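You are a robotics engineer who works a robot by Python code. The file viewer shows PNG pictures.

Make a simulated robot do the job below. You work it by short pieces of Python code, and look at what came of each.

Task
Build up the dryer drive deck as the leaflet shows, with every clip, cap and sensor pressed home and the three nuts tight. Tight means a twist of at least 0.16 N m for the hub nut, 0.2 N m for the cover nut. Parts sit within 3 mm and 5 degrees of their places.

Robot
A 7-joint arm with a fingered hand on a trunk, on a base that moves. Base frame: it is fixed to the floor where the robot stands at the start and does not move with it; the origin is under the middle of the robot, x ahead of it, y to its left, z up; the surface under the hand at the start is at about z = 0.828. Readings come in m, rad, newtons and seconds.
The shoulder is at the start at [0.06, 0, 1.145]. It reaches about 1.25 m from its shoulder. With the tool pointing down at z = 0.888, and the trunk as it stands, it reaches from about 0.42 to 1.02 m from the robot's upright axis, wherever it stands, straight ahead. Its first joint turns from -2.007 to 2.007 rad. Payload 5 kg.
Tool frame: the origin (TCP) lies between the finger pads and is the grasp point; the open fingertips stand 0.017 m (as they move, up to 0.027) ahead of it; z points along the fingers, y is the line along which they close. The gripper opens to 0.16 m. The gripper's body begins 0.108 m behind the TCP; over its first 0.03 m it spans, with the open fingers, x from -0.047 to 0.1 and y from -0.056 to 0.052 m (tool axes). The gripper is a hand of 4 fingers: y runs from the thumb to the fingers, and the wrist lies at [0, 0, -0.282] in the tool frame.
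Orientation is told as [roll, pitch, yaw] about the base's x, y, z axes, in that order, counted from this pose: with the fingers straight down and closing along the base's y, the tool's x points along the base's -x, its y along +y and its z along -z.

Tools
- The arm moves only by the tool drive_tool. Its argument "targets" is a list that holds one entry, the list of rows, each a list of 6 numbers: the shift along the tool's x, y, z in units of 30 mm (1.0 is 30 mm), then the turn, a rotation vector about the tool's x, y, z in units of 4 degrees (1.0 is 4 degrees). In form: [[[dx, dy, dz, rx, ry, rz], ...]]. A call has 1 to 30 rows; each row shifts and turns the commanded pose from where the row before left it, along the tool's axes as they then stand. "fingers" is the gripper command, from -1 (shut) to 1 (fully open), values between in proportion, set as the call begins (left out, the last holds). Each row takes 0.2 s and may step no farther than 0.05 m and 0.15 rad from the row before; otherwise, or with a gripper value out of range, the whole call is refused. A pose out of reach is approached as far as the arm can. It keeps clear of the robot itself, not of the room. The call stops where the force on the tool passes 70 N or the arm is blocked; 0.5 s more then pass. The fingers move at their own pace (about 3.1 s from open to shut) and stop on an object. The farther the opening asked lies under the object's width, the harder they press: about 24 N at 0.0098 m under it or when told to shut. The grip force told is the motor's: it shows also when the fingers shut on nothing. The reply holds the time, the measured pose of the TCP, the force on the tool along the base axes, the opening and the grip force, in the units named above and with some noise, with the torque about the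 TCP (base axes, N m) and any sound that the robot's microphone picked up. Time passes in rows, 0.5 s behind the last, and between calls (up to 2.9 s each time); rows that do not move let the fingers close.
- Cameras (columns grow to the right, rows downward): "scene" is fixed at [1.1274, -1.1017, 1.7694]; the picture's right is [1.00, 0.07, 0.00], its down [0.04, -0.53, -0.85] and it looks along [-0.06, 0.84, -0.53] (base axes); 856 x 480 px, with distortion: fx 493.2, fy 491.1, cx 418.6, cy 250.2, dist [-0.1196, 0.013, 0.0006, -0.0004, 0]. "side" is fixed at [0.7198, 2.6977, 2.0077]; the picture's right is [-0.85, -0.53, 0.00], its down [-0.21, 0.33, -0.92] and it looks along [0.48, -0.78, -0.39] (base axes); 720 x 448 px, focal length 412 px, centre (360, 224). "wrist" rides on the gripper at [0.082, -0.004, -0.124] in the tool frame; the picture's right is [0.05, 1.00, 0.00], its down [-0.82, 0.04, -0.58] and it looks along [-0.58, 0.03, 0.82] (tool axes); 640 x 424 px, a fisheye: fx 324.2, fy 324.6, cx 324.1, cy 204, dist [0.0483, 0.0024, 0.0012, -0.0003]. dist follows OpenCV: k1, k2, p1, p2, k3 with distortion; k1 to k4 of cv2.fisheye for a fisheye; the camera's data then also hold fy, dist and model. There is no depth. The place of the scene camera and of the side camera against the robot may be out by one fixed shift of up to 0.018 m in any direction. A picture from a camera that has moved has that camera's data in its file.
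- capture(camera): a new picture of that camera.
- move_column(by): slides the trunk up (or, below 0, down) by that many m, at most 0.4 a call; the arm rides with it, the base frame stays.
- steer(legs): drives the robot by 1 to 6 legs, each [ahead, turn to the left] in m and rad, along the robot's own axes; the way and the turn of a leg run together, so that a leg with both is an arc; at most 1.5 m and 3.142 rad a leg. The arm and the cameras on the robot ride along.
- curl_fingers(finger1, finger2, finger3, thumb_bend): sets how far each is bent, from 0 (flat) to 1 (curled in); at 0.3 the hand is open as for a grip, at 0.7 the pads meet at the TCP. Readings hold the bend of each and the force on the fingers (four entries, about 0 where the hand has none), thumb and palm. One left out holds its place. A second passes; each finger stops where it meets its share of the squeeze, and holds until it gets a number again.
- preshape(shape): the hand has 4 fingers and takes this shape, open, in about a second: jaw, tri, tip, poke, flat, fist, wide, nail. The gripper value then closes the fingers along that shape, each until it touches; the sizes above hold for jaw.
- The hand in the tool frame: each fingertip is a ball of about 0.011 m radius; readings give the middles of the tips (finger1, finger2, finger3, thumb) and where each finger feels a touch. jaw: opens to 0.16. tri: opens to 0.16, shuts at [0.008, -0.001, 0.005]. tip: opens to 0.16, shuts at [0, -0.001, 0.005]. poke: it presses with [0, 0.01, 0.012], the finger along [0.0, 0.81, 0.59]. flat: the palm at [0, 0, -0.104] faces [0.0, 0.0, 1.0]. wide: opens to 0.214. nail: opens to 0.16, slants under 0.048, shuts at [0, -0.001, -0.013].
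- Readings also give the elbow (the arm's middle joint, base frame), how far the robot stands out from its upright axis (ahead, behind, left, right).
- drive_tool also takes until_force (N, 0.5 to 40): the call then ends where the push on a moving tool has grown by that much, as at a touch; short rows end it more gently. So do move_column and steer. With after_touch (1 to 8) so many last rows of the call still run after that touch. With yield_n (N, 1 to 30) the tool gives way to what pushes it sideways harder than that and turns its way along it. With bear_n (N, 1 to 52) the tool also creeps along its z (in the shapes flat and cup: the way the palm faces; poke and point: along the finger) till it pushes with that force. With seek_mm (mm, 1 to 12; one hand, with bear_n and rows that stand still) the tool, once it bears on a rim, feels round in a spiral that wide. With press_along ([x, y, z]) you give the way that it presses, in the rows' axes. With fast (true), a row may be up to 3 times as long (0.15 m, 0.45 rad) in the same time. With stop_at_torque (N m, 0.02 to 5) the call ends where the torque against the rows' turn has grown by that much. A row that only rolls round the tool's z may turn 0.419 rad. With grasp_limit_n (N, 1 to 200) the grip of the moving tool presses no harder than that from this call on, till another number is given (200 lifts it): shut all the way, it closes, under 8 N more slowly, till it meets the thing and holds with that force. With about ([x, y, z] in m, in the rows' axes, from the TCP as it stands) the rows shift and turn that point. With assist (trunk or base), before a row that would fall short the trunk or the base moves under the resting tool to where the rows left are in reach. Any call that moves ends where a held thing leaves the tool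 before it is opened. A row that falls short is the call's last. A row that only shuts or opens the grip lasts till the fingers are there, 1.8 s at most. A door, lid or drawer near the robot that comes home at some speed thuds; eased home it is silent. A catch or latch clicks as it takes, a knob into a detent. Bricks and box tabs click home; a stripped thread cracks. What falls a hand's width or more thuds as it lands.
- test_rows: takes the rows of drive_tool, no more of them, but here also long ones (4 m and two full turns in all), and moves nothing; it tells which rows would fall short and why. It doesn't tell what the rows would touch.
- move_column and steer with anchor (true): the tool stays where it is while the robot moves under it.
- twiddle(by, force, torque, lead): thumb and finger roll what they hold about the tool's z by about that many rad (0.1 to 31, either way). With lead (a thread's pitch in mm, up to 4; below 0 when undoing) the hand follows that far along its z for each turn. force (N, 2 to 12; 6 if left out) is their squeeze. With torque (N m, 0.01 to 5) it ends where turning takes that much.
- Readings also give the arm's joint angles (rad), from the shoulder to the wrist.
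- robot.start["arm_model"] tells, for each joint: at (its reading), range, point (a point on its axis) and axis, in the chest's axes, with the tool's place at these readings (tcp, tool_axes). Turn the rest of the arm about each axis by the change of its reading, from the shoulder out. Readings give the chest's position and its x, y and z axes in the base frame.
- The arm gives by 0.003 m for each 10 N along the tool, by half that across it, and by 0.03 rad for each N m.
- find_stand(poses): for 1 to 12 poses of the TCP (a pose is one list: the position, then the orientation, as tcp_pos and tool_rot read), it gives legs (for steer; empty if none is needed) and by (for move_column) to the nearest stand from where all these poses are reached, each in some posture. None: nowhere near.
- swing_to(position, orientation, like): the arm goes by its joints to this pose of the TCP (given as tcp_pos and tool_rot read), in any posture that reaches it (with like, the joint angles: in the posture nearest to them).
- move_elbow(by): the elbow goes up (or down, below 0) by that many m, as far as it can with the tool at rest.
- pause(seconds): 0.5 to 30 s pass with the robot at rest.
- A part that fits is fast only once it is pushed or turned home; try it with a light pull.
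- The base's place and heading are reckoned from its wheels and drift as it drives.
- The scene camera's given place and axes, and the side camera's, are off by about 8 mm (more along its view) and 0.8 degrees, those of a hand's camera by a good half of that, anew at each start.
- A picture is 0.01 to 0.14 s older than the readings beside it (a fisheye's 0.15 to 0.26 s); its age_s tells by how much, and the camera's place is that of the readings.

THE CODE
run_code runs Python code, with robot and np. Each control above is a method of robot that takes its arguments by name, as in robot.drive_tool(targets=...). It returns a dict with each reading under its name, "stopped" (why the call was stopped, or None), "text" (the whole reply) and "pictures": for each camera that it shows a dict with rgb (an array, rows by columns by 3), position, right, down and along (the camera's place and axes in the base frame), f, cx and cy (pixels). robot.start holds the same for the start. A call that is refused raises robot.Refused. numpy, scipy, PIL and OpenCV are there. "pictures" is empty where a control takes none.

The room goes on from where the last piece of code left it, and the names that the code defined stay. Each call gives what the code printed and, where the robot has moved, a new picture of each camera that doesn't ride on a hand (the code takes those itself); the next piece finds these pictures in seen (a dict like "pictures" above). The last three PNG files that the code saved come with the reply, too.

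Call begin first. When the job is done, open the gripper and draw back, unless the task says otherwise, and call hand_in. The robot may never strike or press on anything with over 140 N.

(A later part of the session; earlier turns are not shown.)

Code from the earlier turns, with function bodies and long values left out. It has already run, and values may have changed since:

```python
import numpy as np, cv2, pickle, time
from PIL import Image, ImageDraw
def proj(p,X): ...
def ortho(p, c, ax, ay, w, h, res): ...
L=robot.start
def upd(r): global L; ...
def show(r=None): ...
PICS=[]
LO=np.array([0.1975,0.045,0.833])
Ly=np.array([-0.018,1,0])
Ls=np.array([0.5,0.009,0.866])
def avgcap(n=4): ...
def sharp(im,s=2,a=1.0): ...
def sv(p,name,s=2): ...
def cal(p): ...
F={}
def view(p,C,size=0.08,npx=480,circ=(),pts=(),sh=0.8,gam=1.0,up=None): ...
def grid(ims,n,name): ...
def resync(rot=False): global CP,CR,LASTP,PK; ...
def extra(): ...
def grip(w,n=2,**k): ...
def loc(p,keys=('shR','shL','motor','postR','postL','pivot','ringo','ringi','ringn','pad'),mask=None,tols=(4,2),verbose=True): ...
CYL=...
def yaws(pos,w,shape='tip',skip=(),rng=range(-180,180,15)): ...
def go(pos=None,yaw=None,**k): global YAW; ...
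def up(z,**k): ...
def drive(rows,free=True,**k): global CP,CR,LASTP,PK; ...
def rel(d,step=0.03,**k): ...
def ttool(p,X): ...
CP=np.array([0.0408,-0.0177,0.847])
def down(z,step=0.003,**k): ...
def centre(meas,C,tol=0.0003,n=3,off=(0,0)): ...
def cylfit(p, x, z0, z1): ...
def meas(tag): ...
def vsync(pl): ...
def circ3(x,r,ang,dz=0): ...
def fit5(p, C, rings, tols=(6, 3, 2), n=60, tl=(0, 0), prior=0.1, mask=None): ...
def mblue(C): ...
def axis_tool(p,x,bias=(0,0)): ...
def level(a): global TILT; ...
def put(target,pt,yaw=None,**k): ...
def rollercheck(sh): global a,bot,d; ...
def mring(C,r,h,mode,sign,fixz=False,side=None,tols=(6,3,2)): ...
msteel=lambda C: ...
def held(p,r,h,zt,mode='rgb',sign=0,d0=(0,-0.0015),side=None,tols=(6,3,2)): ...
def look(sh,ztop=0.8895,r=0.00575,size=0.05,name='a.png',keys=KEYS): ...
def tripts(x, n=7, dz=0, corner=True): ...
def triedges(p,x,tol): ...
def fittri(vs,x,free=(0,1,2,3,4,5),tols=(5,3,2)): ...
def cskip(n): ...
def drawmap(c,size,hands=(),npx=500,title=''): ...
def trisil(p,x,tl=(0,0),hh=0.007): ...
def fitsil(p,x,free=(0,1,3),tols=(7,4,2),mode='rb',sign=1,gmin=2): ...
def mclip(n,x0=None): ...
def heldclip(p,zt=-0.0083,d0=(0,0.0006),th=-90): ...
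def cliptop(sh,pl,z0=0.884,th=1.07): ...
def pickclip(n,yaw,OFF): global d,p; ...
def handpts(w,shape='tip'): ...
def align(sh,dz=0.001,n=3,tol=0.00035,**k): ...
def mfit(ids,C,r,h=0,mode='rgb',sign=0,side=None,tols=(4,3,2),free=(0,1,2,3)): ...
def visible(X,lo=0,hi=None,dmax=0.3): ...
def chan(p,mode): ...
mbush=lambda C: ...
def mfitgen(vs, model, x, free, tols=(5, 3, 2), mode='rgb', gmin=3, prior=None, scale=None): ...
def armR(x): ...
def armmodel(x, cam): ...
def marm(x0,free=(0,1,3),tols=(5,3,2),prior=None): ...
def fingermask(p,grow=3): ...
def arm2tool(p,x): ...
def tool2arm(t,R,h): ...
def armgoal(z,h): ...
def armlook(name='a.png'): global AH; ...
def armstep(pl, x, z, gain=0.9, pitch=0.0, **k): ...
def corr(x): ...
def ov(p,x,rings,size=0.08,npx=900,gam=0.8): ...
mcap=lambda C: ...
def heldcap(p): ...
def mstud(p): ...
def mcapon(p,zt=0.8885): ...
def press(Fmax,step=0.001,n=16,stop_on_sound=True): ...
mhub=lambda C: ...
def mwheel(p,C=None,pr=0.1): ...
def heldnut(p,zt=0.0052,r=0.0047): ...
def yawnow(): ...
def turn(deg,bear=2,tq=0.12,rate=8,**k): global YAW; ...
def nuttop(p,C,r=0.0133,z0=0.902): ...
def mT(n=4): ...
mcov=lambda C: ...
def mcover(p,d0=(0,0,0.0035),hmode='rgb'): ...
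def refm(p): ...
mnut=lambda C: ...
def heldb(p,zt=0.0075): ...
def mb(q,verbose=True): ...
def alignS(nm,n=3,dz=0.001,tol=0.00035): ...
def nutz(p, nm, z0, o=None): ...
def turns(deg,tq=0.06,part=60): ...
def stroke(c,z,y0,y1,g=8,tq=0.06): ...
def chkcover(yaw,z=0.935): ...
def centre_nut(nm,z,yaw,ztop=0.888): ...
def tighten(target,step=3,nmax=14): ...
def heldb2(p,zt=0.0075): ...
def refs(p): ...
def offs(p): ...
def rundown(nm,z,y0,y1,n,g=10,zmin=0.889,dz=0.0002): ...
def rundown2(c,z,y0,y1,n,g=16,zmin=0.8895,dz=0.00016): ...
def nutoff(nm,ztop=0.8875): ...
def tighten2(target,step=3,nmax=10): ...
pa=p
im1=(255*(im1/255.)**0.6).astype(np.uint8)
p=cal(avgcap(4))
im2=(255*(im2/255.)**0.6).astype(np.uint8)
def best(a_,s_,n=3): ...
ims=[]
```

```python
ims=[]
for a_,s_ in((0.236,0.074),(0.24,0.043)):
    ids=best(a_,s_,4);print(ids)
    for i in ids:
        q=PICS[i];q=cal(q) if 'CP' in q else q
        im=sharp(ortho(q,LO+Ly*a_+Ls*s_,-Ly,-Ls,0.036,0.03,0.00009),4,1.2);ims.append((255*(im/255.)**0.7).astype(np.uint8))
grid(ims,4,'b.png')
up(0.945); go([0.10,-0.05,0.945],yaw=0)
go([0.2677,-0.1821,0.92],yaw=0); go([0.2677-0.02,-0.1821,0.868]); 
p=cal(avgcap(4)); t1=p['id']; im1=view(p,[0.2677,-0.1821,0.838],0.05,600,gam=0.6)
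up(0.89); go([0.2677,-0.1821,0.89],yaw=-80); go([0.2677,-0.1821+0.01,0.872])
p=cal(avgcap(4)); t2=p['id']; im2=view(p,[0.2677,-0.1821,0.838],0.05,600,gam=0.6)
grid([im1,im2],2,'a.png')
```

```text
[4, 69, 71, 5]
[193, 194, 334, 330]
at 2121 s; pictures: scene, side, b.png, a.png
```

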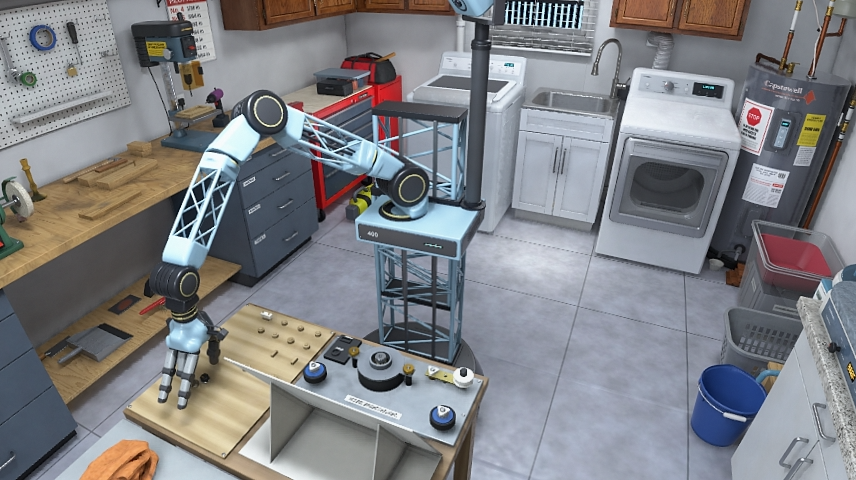

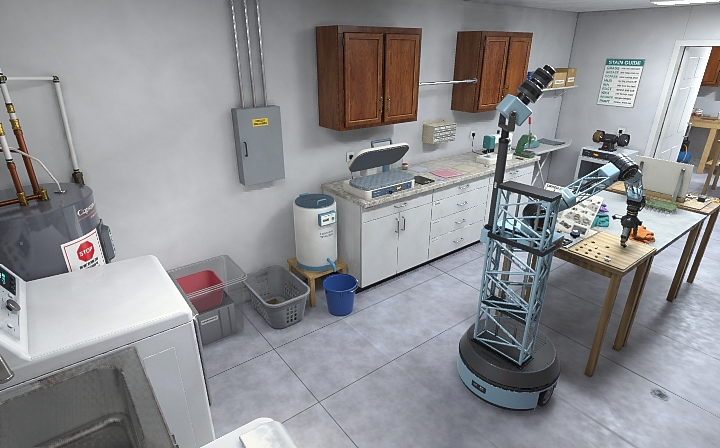

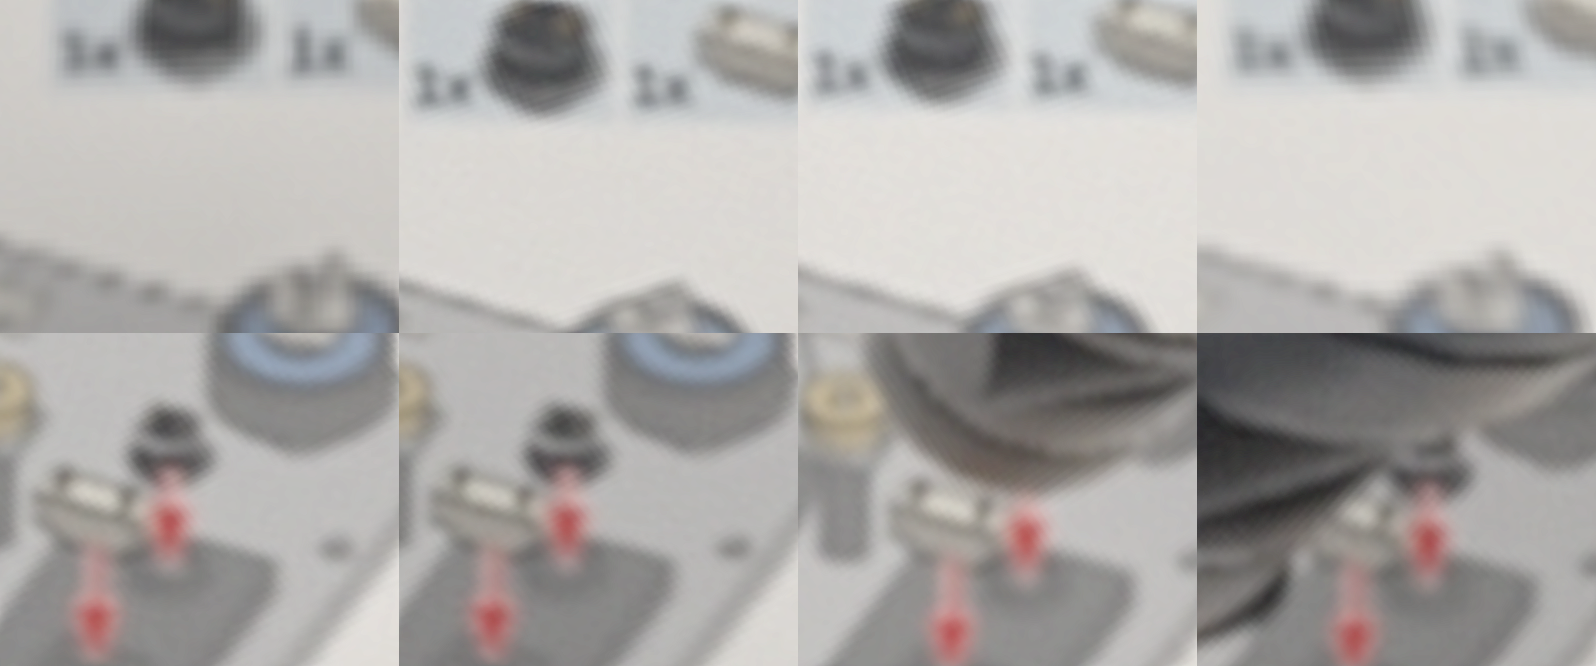

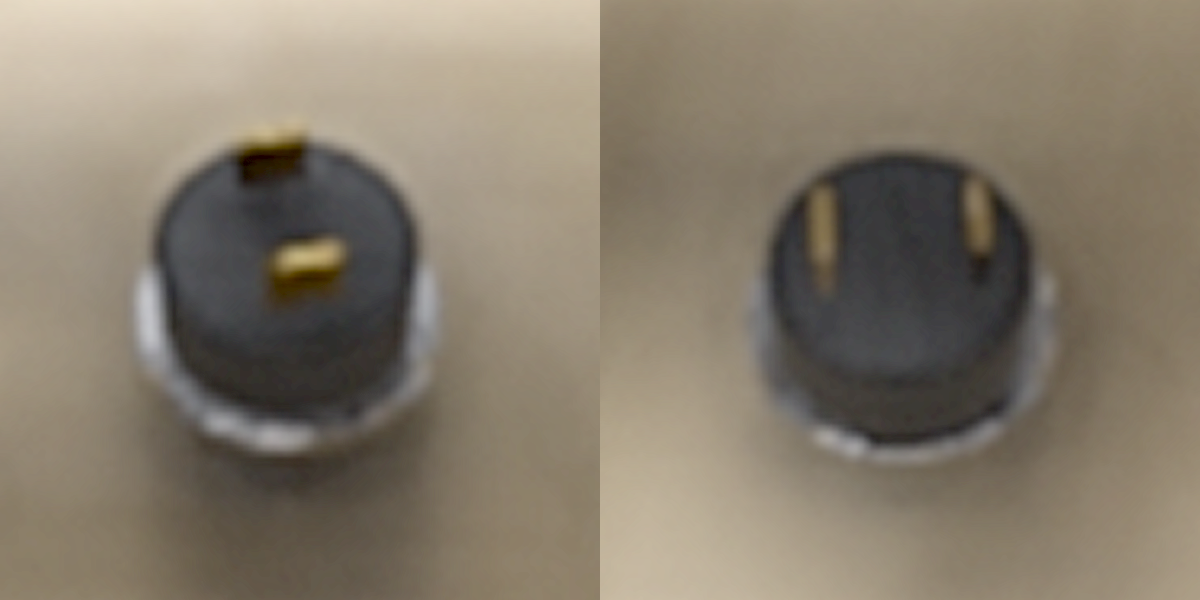

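```python
def unview(q,C,size,npx,uv):
    C=np.array(C,float);d=C-q['position'];d/=np.linalg.norm(d);rt=np.cross(d,[0,0,1.]);rt/=np.linalg.norm(rt);dn=np.cross(d,rt)
    X=C+((uv[0]-npx/2)*rt+(uv[1]-npx/2)*dn)*size/npx;v=X-q['position'];return q['position'],v/np.linalg.norm(v)
def tri2(rays):
    A=sum(np.eye(3)-np.outer(v,v) for o,v in rays);b=sum((np.eye(3)-np.outer(v,v))@o for o,v in rays);X=np.linalg.solve(A,b)
    return X,[np.linalg.norm(np.cross(X-o,v))*1000 for o,v in rays]
qa,qb=cal(PICS[t1]),cal(PICS[t2]);Cv=[0.2677,-0.1821,0.838]
far,e1=tri2([unview(qa,Cv,0.05,600,(272,134)),unview(qb,Cv,0.05,600,(220,212))])
near,e2=tri2([unview(qa,Cv,0.05,600,(307,254)),unview(qb,Cv,0.05,600,(378,203))])
print(far,e1,near,e2,np.degrees(np.arctan2((far-near)[1],(far-near)[0])),np.linalg.norm(far-near),(far+near)/2)
xb=mfit([t1,t2],[0.2677,-0.1821,0.846],0.0105,mode='gray',sign=1,side='far',tols=(6,3,2))
xf=mfit([t1,t2],[*xb[:2],0.833],0.0125,mode='rb',sign=1,side='near',tols=(4,3,2),free=(2,3))
grid([view(q,Cv,0.05,600,gam=0.6,circ=[xb,xf],pts=[far,near]) for q in(qa,qb)],2,'a.png')
yaws([*xb[:2],0.848],0.034,'tip',skip=('stat',),rng=range(-180,135,15))
yaws([*F['sockS'][:2],0.862],0.034,'tip',skip=('sockS',),rng=range(-180,135,15))
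```

```text
[ 0.2733 -0.1797  0.8535] [np.float64(0.21639768667578177), np.float64(0.2163976866758989)] [ 0.2617 -0.183   0.8539] [np.float64(0.08776476095295084), np.float64(0.08776476095289702)] 15.608196570988255 0.01205119137061175 [ 0.2675 -0.1814  0.8537]
[ 267.46 -180.95  846.32   10.66] 0.1 52
[ 267.46 -180.95  836.85   12.78] 0.4 44
-180:69 -165:60 -150:53 -135:49 -120:49 -105:53 -90:60 -75:69 -60:78 -45:86 -30:87 -15:64 0:40 15:15 30:-6(peg6) 45:-1(peg6) 60:-2(peg6) 75:-6(peg6) 90:17 105:41 120:66
-180:-7(nutR) -165:-2(ears) -150:2(block) -135:2(block) -120:-11(rolR) -105:-11(rolR) -90:-11(rolR) -75:-11(rolR) -60:-11(rolR) -45:-4(cover) -30:-11(cover) -15:-12(collar) 0:-11(cover) 15:-12(collar) 30:-11(cover) 45:2(block) 60:2(block) 75:2(block) 90:2(block) 105:2(block) 120:2(block)
at 2121 s; pictures: a.png
```

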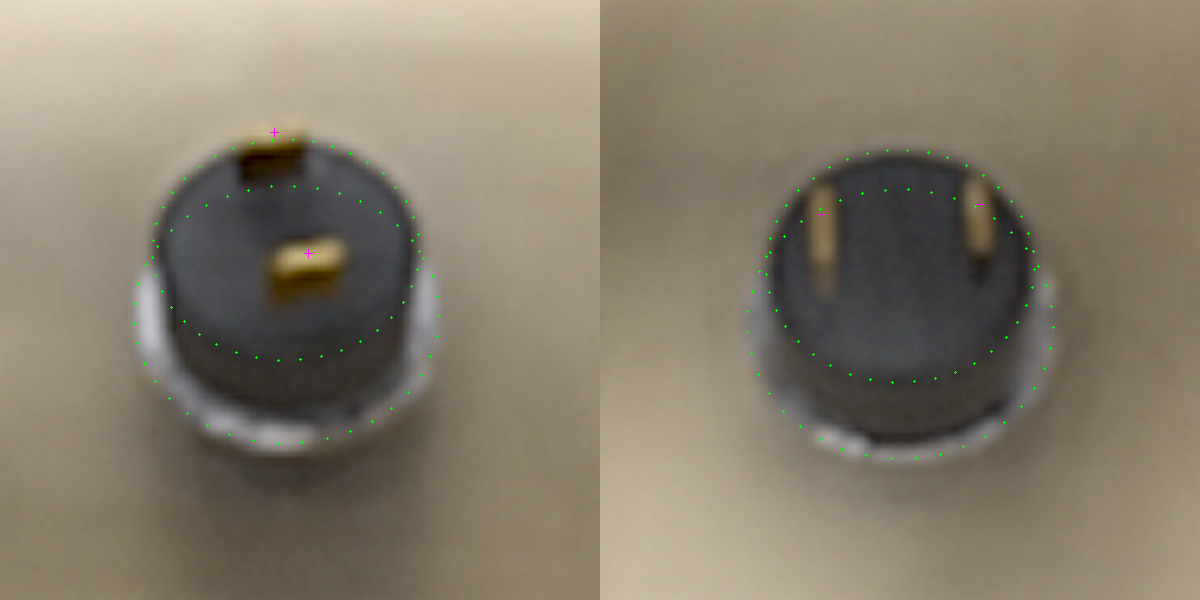

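```python
F['stat']=np.array([0.2675,-0.1811,0.8468])
up(0.89); go([*F['stat'][:2],0.89],yaw=15.6); grip(0.038,n=2); down(0.872,0.005)
mst=lambda C:mring(F['stat'],0.0106,0,'gray',1,fixz=True,side='far',tols=(5,3,2))
OFF=(0.0,-0.0010)
p,d=centre(mst,None,tol=0.0005,off=OFF,n=2)
r=down(0.854,0.003,until_force=2.5); show()
p,d=centre(mst,None,tol=0.0004,off=OFF,n=3)
r=down(0.849,0.001,until_force=2.5); show()
p,d=centre(mst,None,tol=0.0005,off=OFF,n=3)
pref=cal(avgcap(3)); extra()
drive([[0]*6]*8,fingers=-1,grasp_limit_n=7,free=False); show(); extra()
rel([0,0,0.010],step=0.003); upd(robot.pause(seconds=0.8)); show(); extra()
p=cal(avgcap(3))
grid([view(q,q['t']+q['Rt']@[0,0,0.008],0.06,700,gam=0.6) for q in(pref,p)],2,'a.png')
```

```text
r 10.67 in tool [ 0.9   0.44 25.53] world [ 0.2668 -0.1815  0.8468] 0.22 26
r 10.65 in tool [-0.79 -0.65 25.95] world [ 0.2675 -0.1816  0.8468] 0.16 26
t 2131.5 pos [ 0.2678 -0.1819  0.8547] rpy [ 0.1 -0.1 15.7] F [ 0.  -0.4 -0.2] T [ 0.01 -0.02 -0.03] w 0.0366 g 0.2 stop None
r 10.66 in tool [ 0.51 -0.5   7.6 ] world [ 0.2672 -0.1814  0.8468] 0.15 26
r 10.69 in tool [-0.52 -1.17  7.46] world [ 0.2672 -0.1812  0.8468] 0.13 26
r 10.64 in tool [-0.08 -0.95  7.66] world [ 0.2677 -0.1811  0.8468] 0.11 26
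t 2135.7 pos [ 0.2668 -0.1796  0.8483] rpy [ 0.1 -0.1 15.7] F [ 0.1  0.3 -0.4] T [-0.01 -0.03  0.01] w 0.0366 g 0.1 stop None
r 10.68 in tool [ 0.09 -1.11  2.12] world [ 0.2671 -0.1809  0.8468] 0.12 26
    finger forces: [0.1, 0.0, 0.0, 0.0, 0.1, 0.1] | fingertips: [[0.0309, 0.125, -0.0146], [-0.0001, 0.0287, 0.0071], [-0.0299, 0.1244, -0.0141], [0.0001, -0.0316, 0.0041]]
t 2139.3 pos [ 0.2669 -0.1796  0.8484] rpy [ 0.1 -0.1 15.7] F [-0.1  0.5  0.3] T [ 0.05 -0.02 -0.03] w 0.0183 g 6.6 stop None
    finger forces: [0.0, 5.6, 0.1, 0.0, 5.7, 0.0] | fingertips: [[0.0301, 0.0955, 0.0048], [0.0001, 0.0194, 0.0053], [-0.0295, 0.0947, 0.0042], [0.0004, -0.0219, 0.0035]] | touch: [-, [-0.001, 0.0114, 0.0071], -, [-0.0002, -0.0124, 0.0056]]
t 2141.5 pos [ 0.2662 -0.1789  0.8592] rpy [ 0.1 -0.1 15.7] F [-0.  -1.1  0.4] T [-0.01 -0.    0.01] w 0.0183 g 7.1 stop None
    finger forces: [0.1, 5.7, 0.0, 0.0, 5.8, 0.0] | fingertips: [[0.0298, 0.0949, 0.0058], [0.0001, 0.0194, 0.0053], [-0.0301, 0.0949, 0.0049], [0.0004, -0.0219, 0.0035]] | touch: [-, [-0.0009, 0.0112, 0.007], -, [-0.0004, -0.0123, 0.0056]]
at 2142 s; pictures: scene, side, a.png
```

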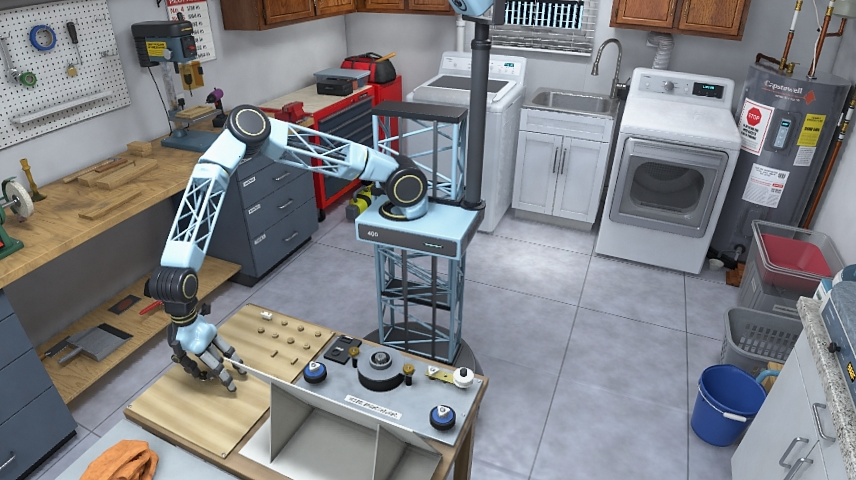

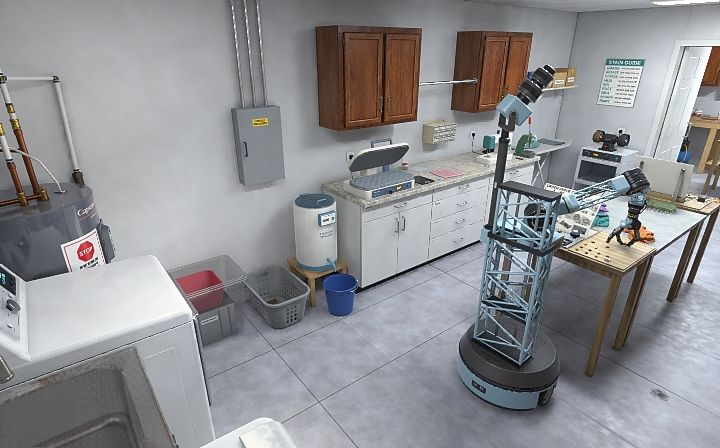

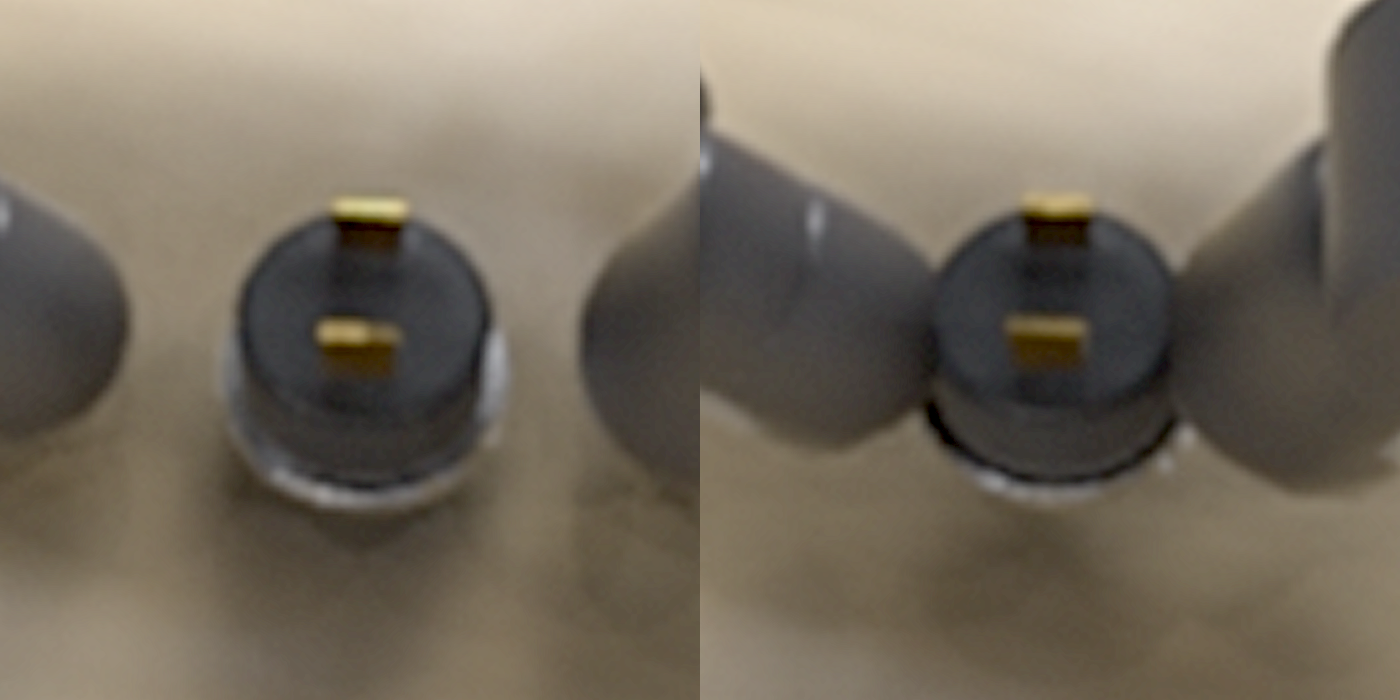

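```python
CYL.pop('stat',None)
def onplane(q,C,size,npx,uv,z):
    o,v=unview(q,C,size,npx,uv);return o+v*(z-o[2])/v[2]
Cq=p['t']+p['Rt']@[0,0,0.008];zt=p['t'][2]+0.0052
fa=ttool(p,onplane(p,Cq,0.06,700,(358,205),zt));ne=ttool(p,onplane(p,Cq,0.06,700,(347,326),zt))
dth=np.degrees(np.arctan2((ne-fa)[1],(ne-fa)[0]));print(fa*1000,ne*1000,dth)
d=held(p,0.0106,0,0.0017,mode='gray',sign=1,d0=(0,-0.0005),side='far',tols=(4,2))
Cq=pref['t']+pref['Rt']@[0,0,0.008];zt=pref['t'][2]+0.0052
fa0=ttool(pref,onplane(pref,Cq,0.06,700,(370,210),zt));ne0=ttool(pref,onplane(pref,Cq,0.06,700,(357,332),zt));print(fa0*1000,ne0*1000,np.degrees(np.arctan2((ne0-fa0)[1],(ne0-fa0)[0])))
```

```text
[-5.8285 -0.2562 -5.1908] [ 5.664  -0.125  -5.2093] 0.654532209853849
held r 10.68 [ 0.06 -0.48  1.7 ] 0.18 20
[-5.398  -1.2479 -5.1937] [ 6.1547 -0.9296 -5.2099] 1.5780574824987945
at 2142 s; pictures: none, as the robot has not moved
```

```python
HD=np.array([0.0001,-0.0004,0.0203])
up(0.93); go([0.12,-0.06,0.935],yaw=60)
put([*F['sockS'][:2],0.912],HD,yaw=91.7); put([*F['sockS'][:2],0.884],HD); show(); extra()
p=cal(avgcap(4)); sv(p,'w.png')
d=held(p,0.0106,0,0.0017,mode='gray',sign=1,d0=(0,-0.0005),side='far',tols=(4,2))
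Image.fromarray(view(p,F['sockS'],0.05,700,gam=0.5,circ=[[*F['sockS'],0.009],[*F['sockS'],0.0125]])).save('a.png')
```

```text
t 2147.8 pos [0.0371 0.0785 0.9036] rpy [ 0.1  0.  91.7] F [0.1 0.3 0.7] T [ 0.01 -0.06 -0.01] w 0.0183 g 6.8 stop None
    finger forces: [0.0, 5.5, 0.0, 0.0, 5.6, 0.0] | fingertips: [[0.03, 0.093, 0.0048], [0.0001, 0.0194, 0.0053], [-0.0301, 0.0949, 0.0049], [0.0004, -0.0219, 0.0035]] | touch: [-, [-0.0007, 0.011, 0.0059], -, [-0.0007, -0.0123, 0.0046]]
held r 10.42 [-0.39 -0.46  1.7 ] 0.1 20
at 2148 s; pictures: scene, side, w.png, a.png
```

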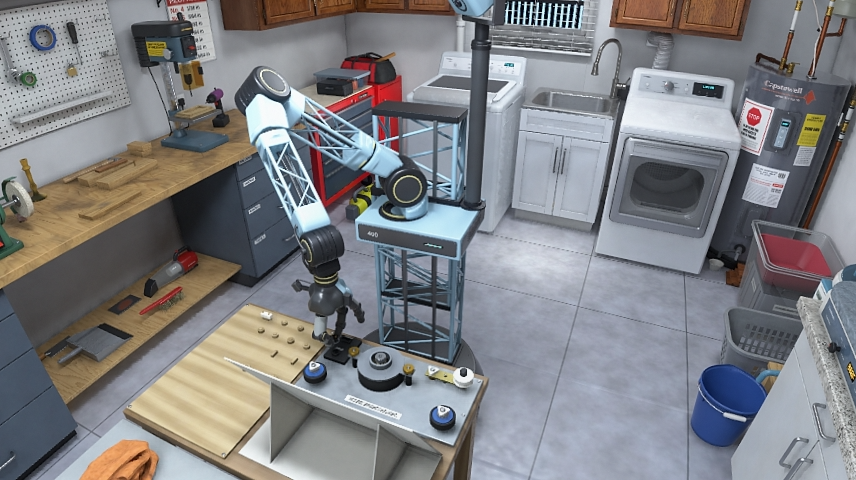

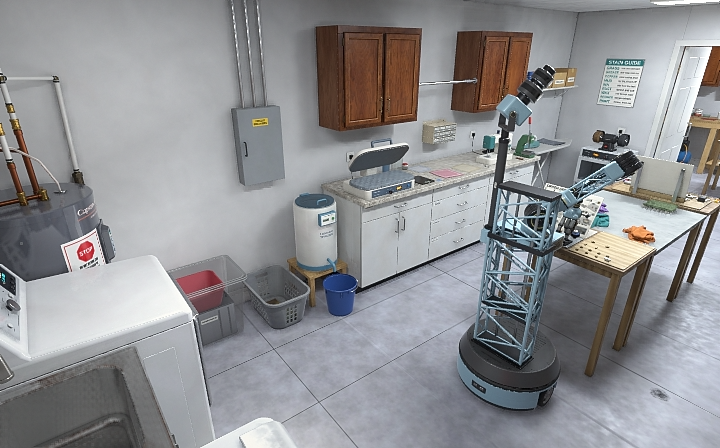

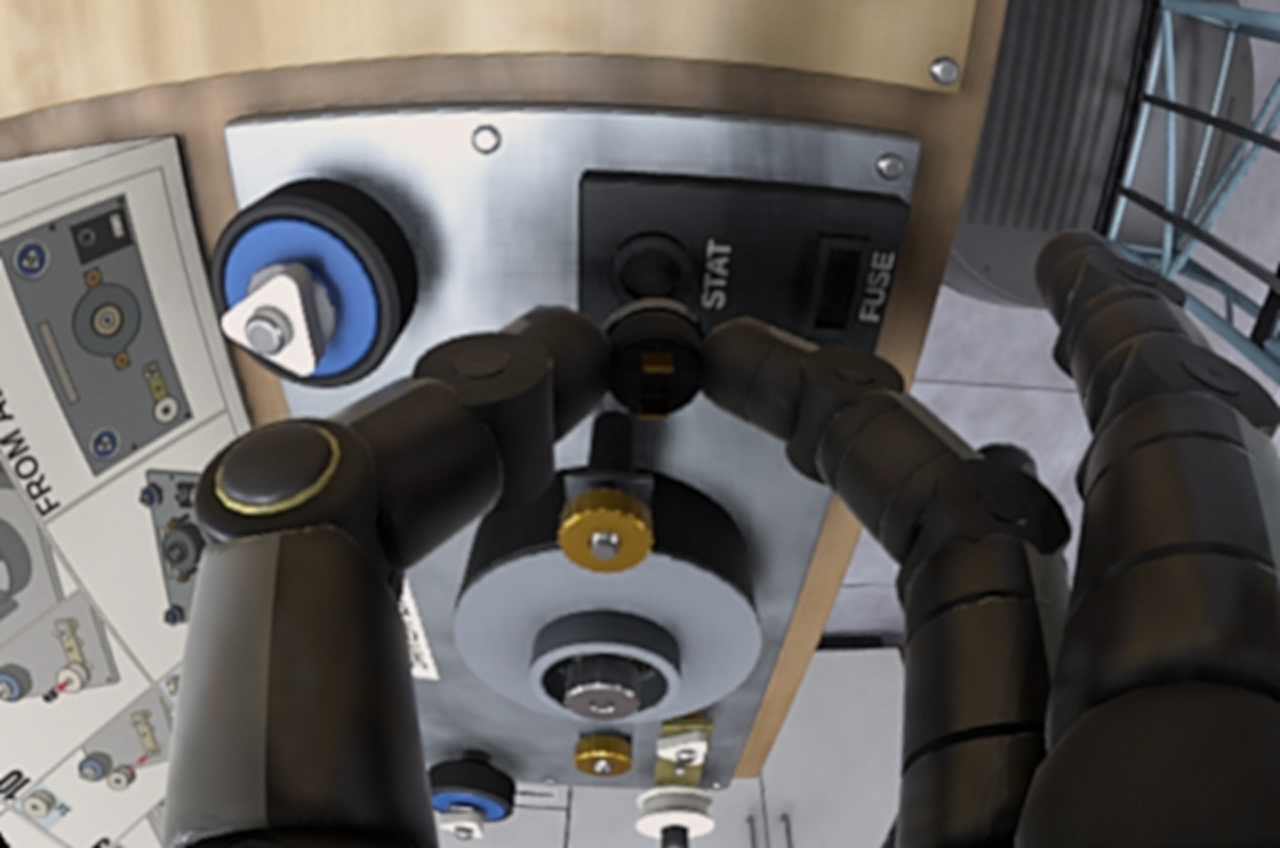

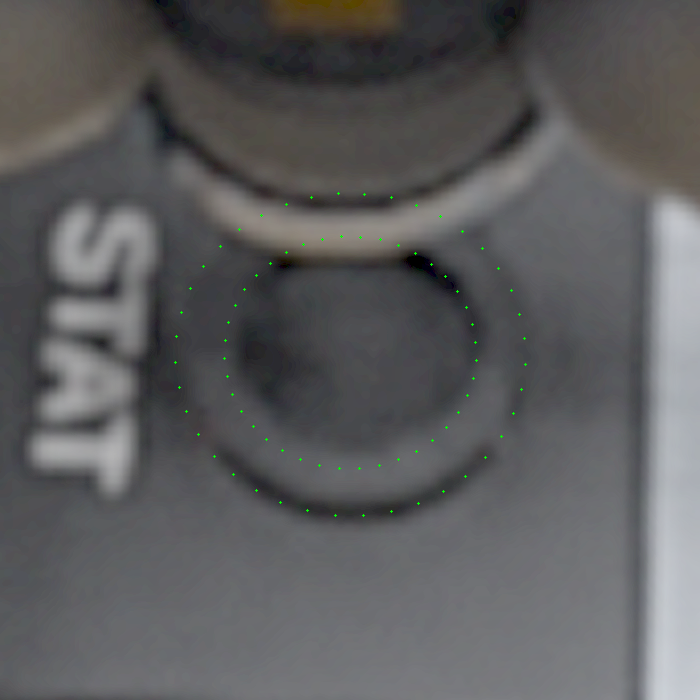

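```python
import inspect
show()
p=cal(avgcap(4))
pl=loc(p,keys=('rolR',))
W=pl['t']+pl['Rt']@HD
print('W-sock',((W-F['sockS'])*1000).round(2),'tool-CP',((pl['t']-CP)*1000).round(2))
try:
    c,e=refs(pl);print('refs',c,(c-F['sockS'])[:2]*1000,len(e['pts']))
except Exception as ex: print(ex)
Image.fromarray(view(pl,F['sockS']+[0,0,0.012],0.09,800,gam=0.7,circ=[[*F['sockS'],0.009],[*F['sockS'],0.0125],[W[0],W[1],W[2]+0.0186,0.0106]],pts=[W])).save('a.png')
Image.fromarray(p['rgb']).save('b.png')
```

```text
t 2148.3 pos [0.0377 0.0784 0.9035] rpy [ 0.1  0.  91.7] F [-0.4 -0.6 -0.1] T [ 0.02 -0.02 -0.02] w 0.0183 g 7.6 stop None
loc [ 0.26 -0.21 -0.31 -0.21  0.31 -0.12] [('rolR', 44)]
W-sock [ 0.   -0.82 37.06] tool-CP [ 0.28 -0.61 -0.3 ]
refs [0.0387 0.0796 0.    ] [0.5882 0.6356] 37
at 2149 s; pictures: scene, side, a.png, b.png
```

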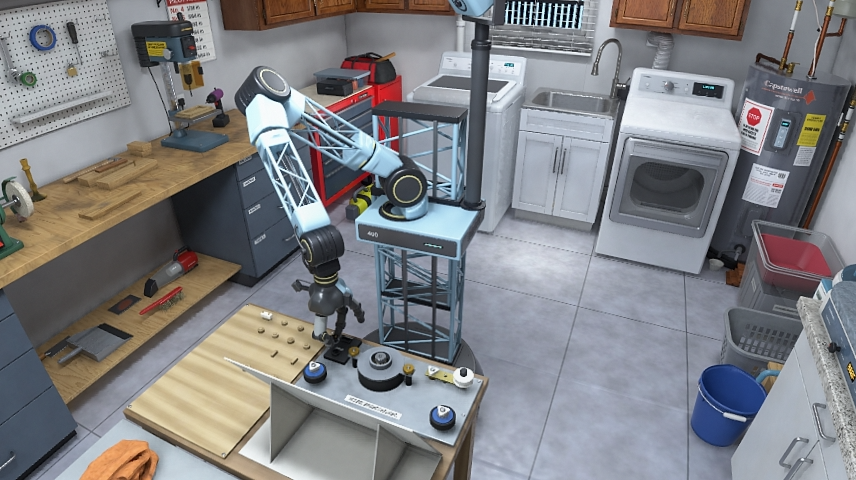

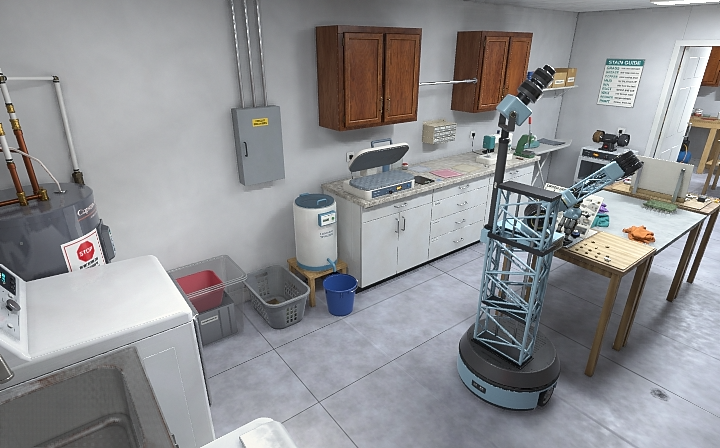

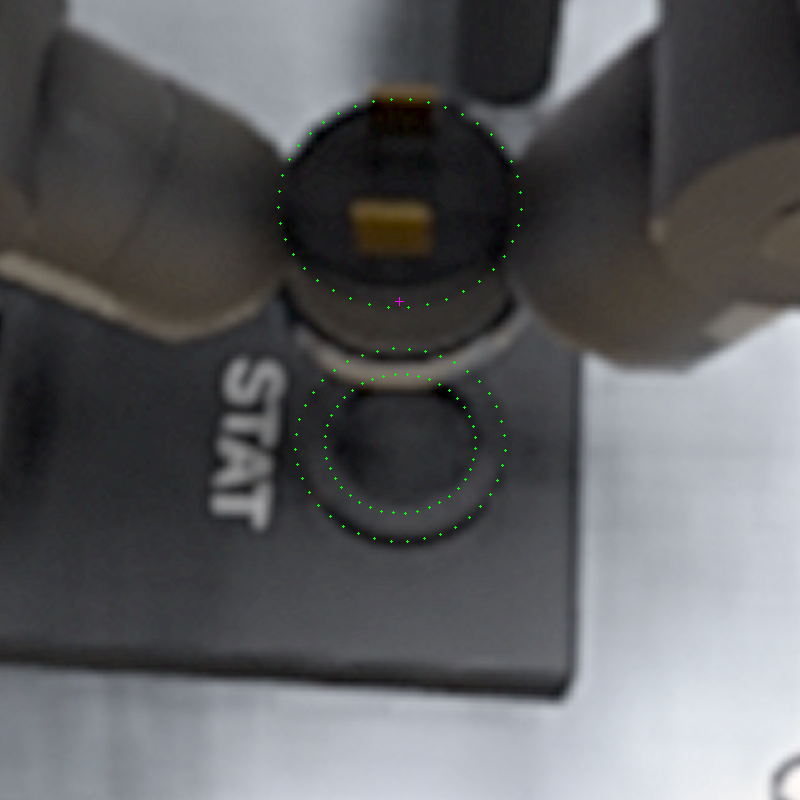

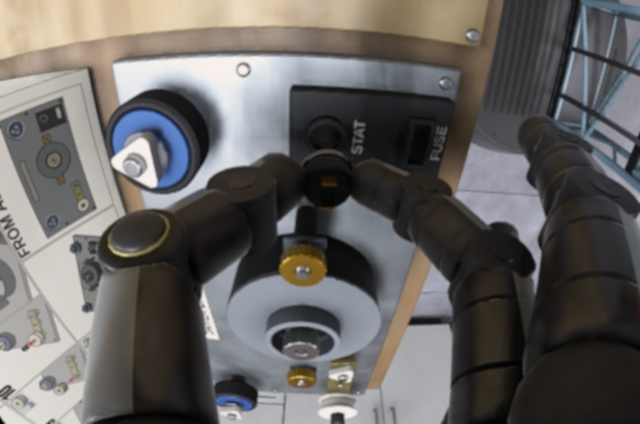

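```python
rel([0.0006,0.0013,-0.012])
def lookS():
    p=cal(avgcap(4));pl=loc(p,keys=('rolR',))
    W=pl['t']+pl['Rt']@HD
    c,e=refs(pl)
    print('W-sock',((W-F['sockS'])*1000).round(2),'refs',((c-F['sockS'])[:2]*1000).round(2),len(e['pts']),'tool-CP',((pl['t']-CP)*1000).round(2))
    Image.fromarray(view(pl,F['sockS']+[0,0,0.008],0.07,800,gam=0.6,circ=[[*F['sockS'],0.009],[*F['sockS'],0.0125],[W[0],W[1],W[2]+0.0186,0.0106],[W[0],W[1],W[2]+0.005,0.0127]],pts=[W])).save('a.png')
    Image.fromarray(view(pl,F['sockS']+[0,0,0.008],0.07,800,gam=0.6)).save('b.png')
    return pl,W
pl,W=lookS();show()
```

```text
loc [ 0.08 -0.15 -0.63 -0.31  0.47 -0.08] [('rolR', 43)]
W-sock [ 0.95  0.58 23.87] refs [ 0.65 -0.35] 30 tool-CP [ 0.34 -0.45 -1.11]
t 2149.9 pos [0.0392 0.0797 0.8908] rpy [ 0.1  0.  91.7] F [-0.9  0.5  0.2] T [-0.03  0.01  0.02] w 0.0183 g 7.4 stop None
at 2150 s; pictures: scene, side, a.png, b.png
```

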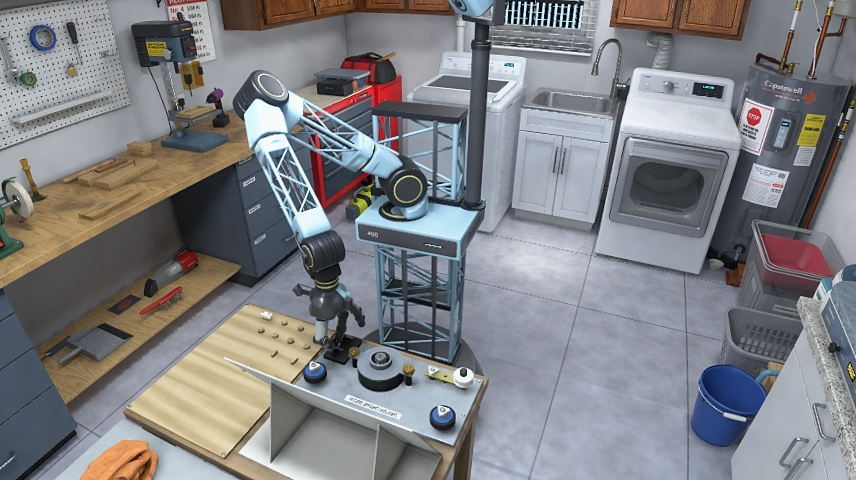

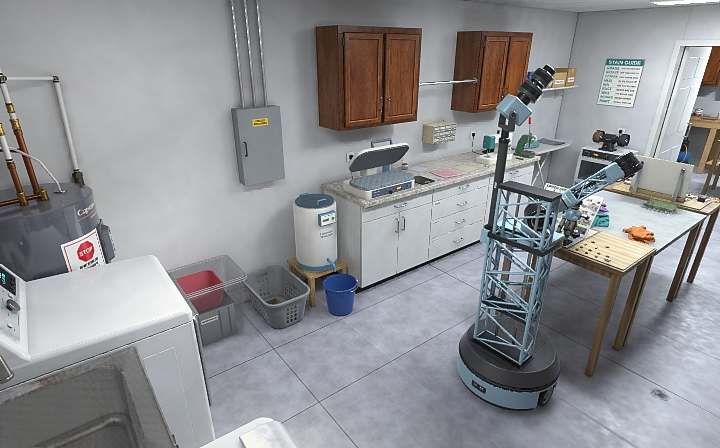

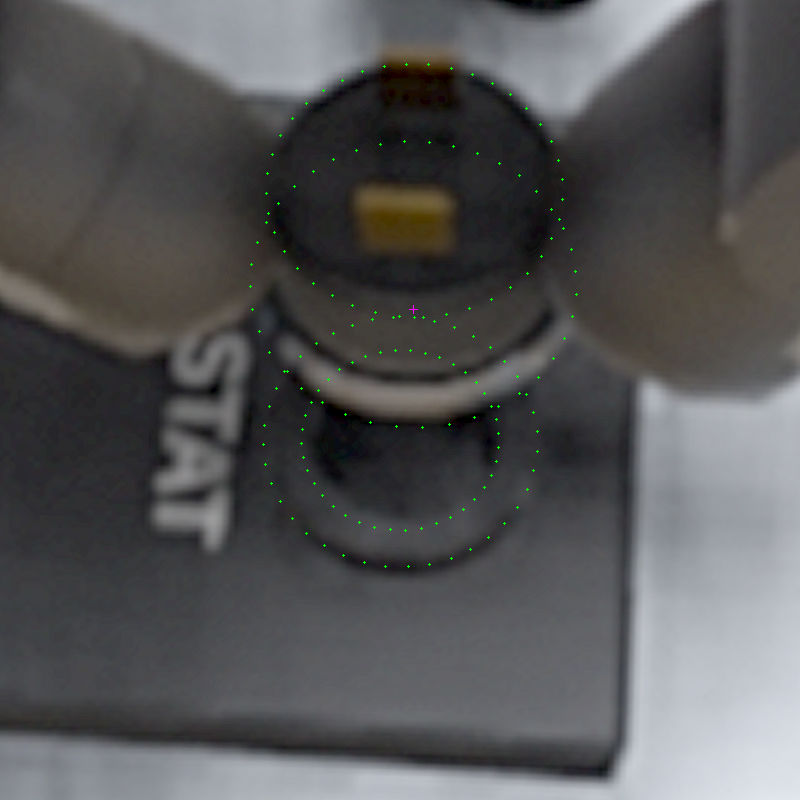

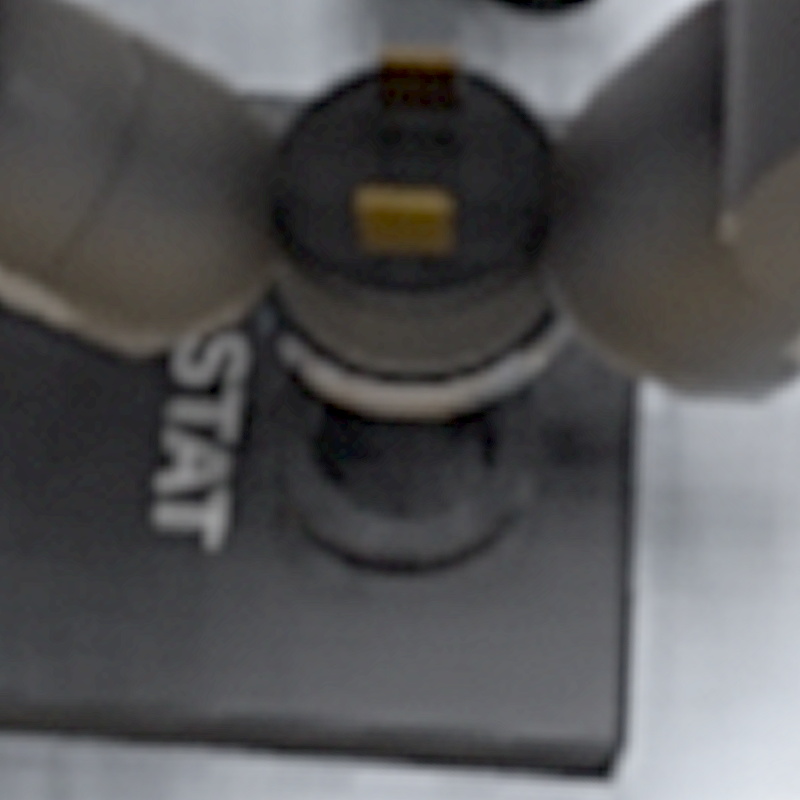

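```python
ims=[]
for i in (438,439,440,443):
    q=cal(PICS[i]);W=q['t']+q['Rt']@HD
    C=q['t']+q['Rt']@(HD-[0,0,0.012])
    ims.append(view(q,C,0.045,450,gam=0.6,circ=[[W[0],W[1],W[2]+0.0186,0.0106],[W[0],W[1],W[2]+0.005,0.0127]],pts=[W]))
Image.fromarray(np.vstack([np.hstack(ims[:2]),np.hstack(ims[2:])])).save('a.png')
```

```text
at 2150 s; pictures: a.png
```

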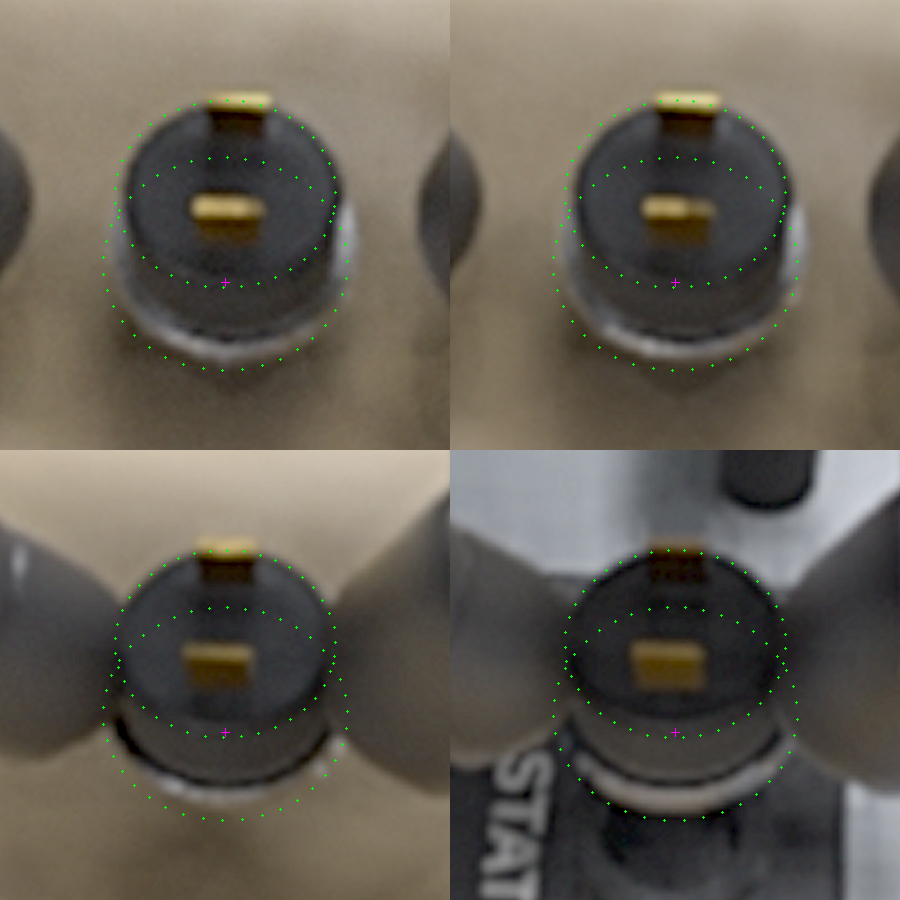

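```python
HD=np.array([-0.0003,-0.0004,0.0203])
rel([-0.0004,-0.0006,-0.019],step=0.005)
pl,W=lookS();show()
```

```text
loc [ 0.84 -0.37  0.05 -0.09  0.22 -0.22] [('rolR', 35)]
W-sock [0.88 0.67 6.03] refs [0.25 0.07] 15 tool-CP [ 1.12 -0.3   0.01]
t 2151.5 pos [0.0363 0.0801 0.8729] rpy [ 0.1  0.  91.7] F [ 0.1 -0.4 -0.3] T [ 0.01  0.   -0.01] w 0.0183 g 6.5 stop None
at 2152 s; pictures: scene, side, a.png, b.png
```

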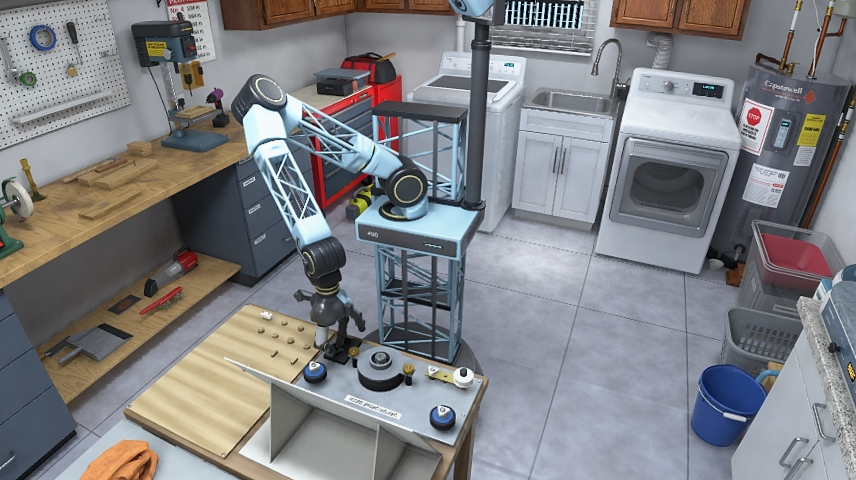

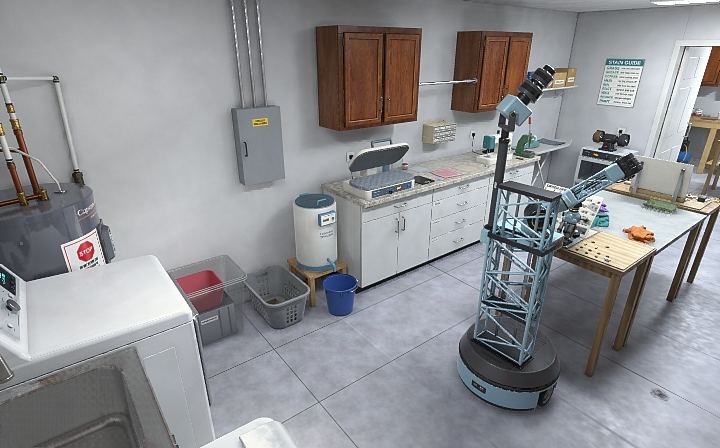

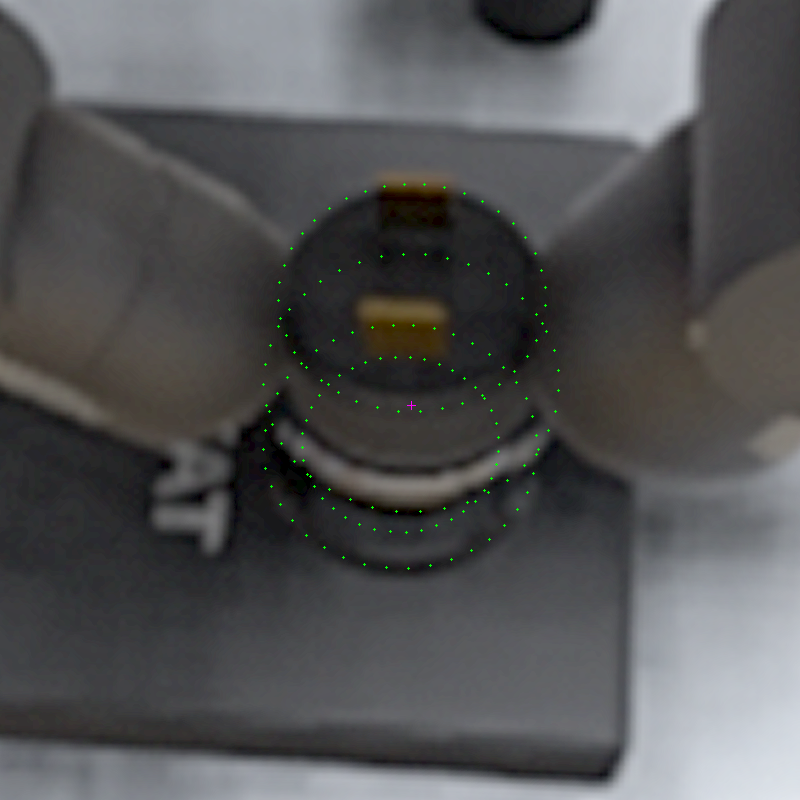

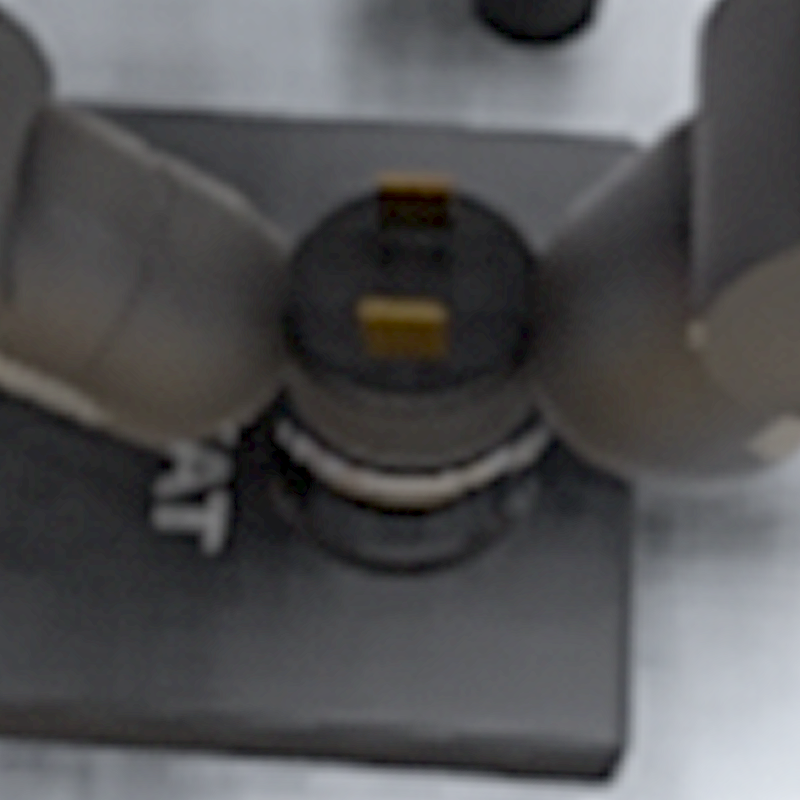

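```python
rel([-0.0005,-0.0004,-0.003],step=0.003,free=False)
press(4.0,0.001,10)
pl,W=lookS();show();extra()
```

```text
CPz 0.8687 z 0.8682 F [ 0.1 -0.5  0.1] tips [[0.0194, 0.0053], [-0.0219, 0.0035]]  
CPz 0.8677 z 0.8674 F [-1.8 -0.4  0.5] tips [[0.0194, 0.0053], [-0.0219, 0.0035]]  
CPz 0.8667 z 0.8653 F [-2.4 -1.2  1.2] tips [[0.0194, 0.0053], [-0.0219, 0.0035]]  
CPz 0.8657 z 0.8651 F [-1.8 -0.7  0.2] tips [[0.0194, 0.0053], [-0.0219, 0.0035]]  
CPz 0.8647 z 0.8636 F [-1.7 -1.2  1.6] tips [[0.0194, 0.0053], [-0.0219, 0.0035]] heard: snap 
loc [ 0.58 -0.84  0.01 -0.11  0.24 -0.49] [('rolR', 32)]
W-sock [ 0.42 -0.63 -2.13] refs [ 0.99 -0.92] 24 tool-CP [ 1.2  -1.19 -0.15]
t 2156.2 pos [0.0377 0.0792 0.8637] rpy [ 0.1 -0.1 91.7] F [-3.  -2.5  3.3] T [-0.07  0.09  0.  ] w 0.0181 g 6.8 stop None
    finger forces: [0.0, 8.8, 0.1, 0.0, 4.9, 0.0] | fingertips: [[0.03, 0.093, 0.0048], [0.0001, 0.0194, 0.0053], [-0.0301, 0.0949, 0.0049], [0.0004, -0.0219, 0.0035]] | touch: [-, [-0.0011, 0.0123, 0.0073], -, [0.0005, -0.0106, 0.0039]]
at 2156 s; pictures: scene, side, a.png, b.png
```

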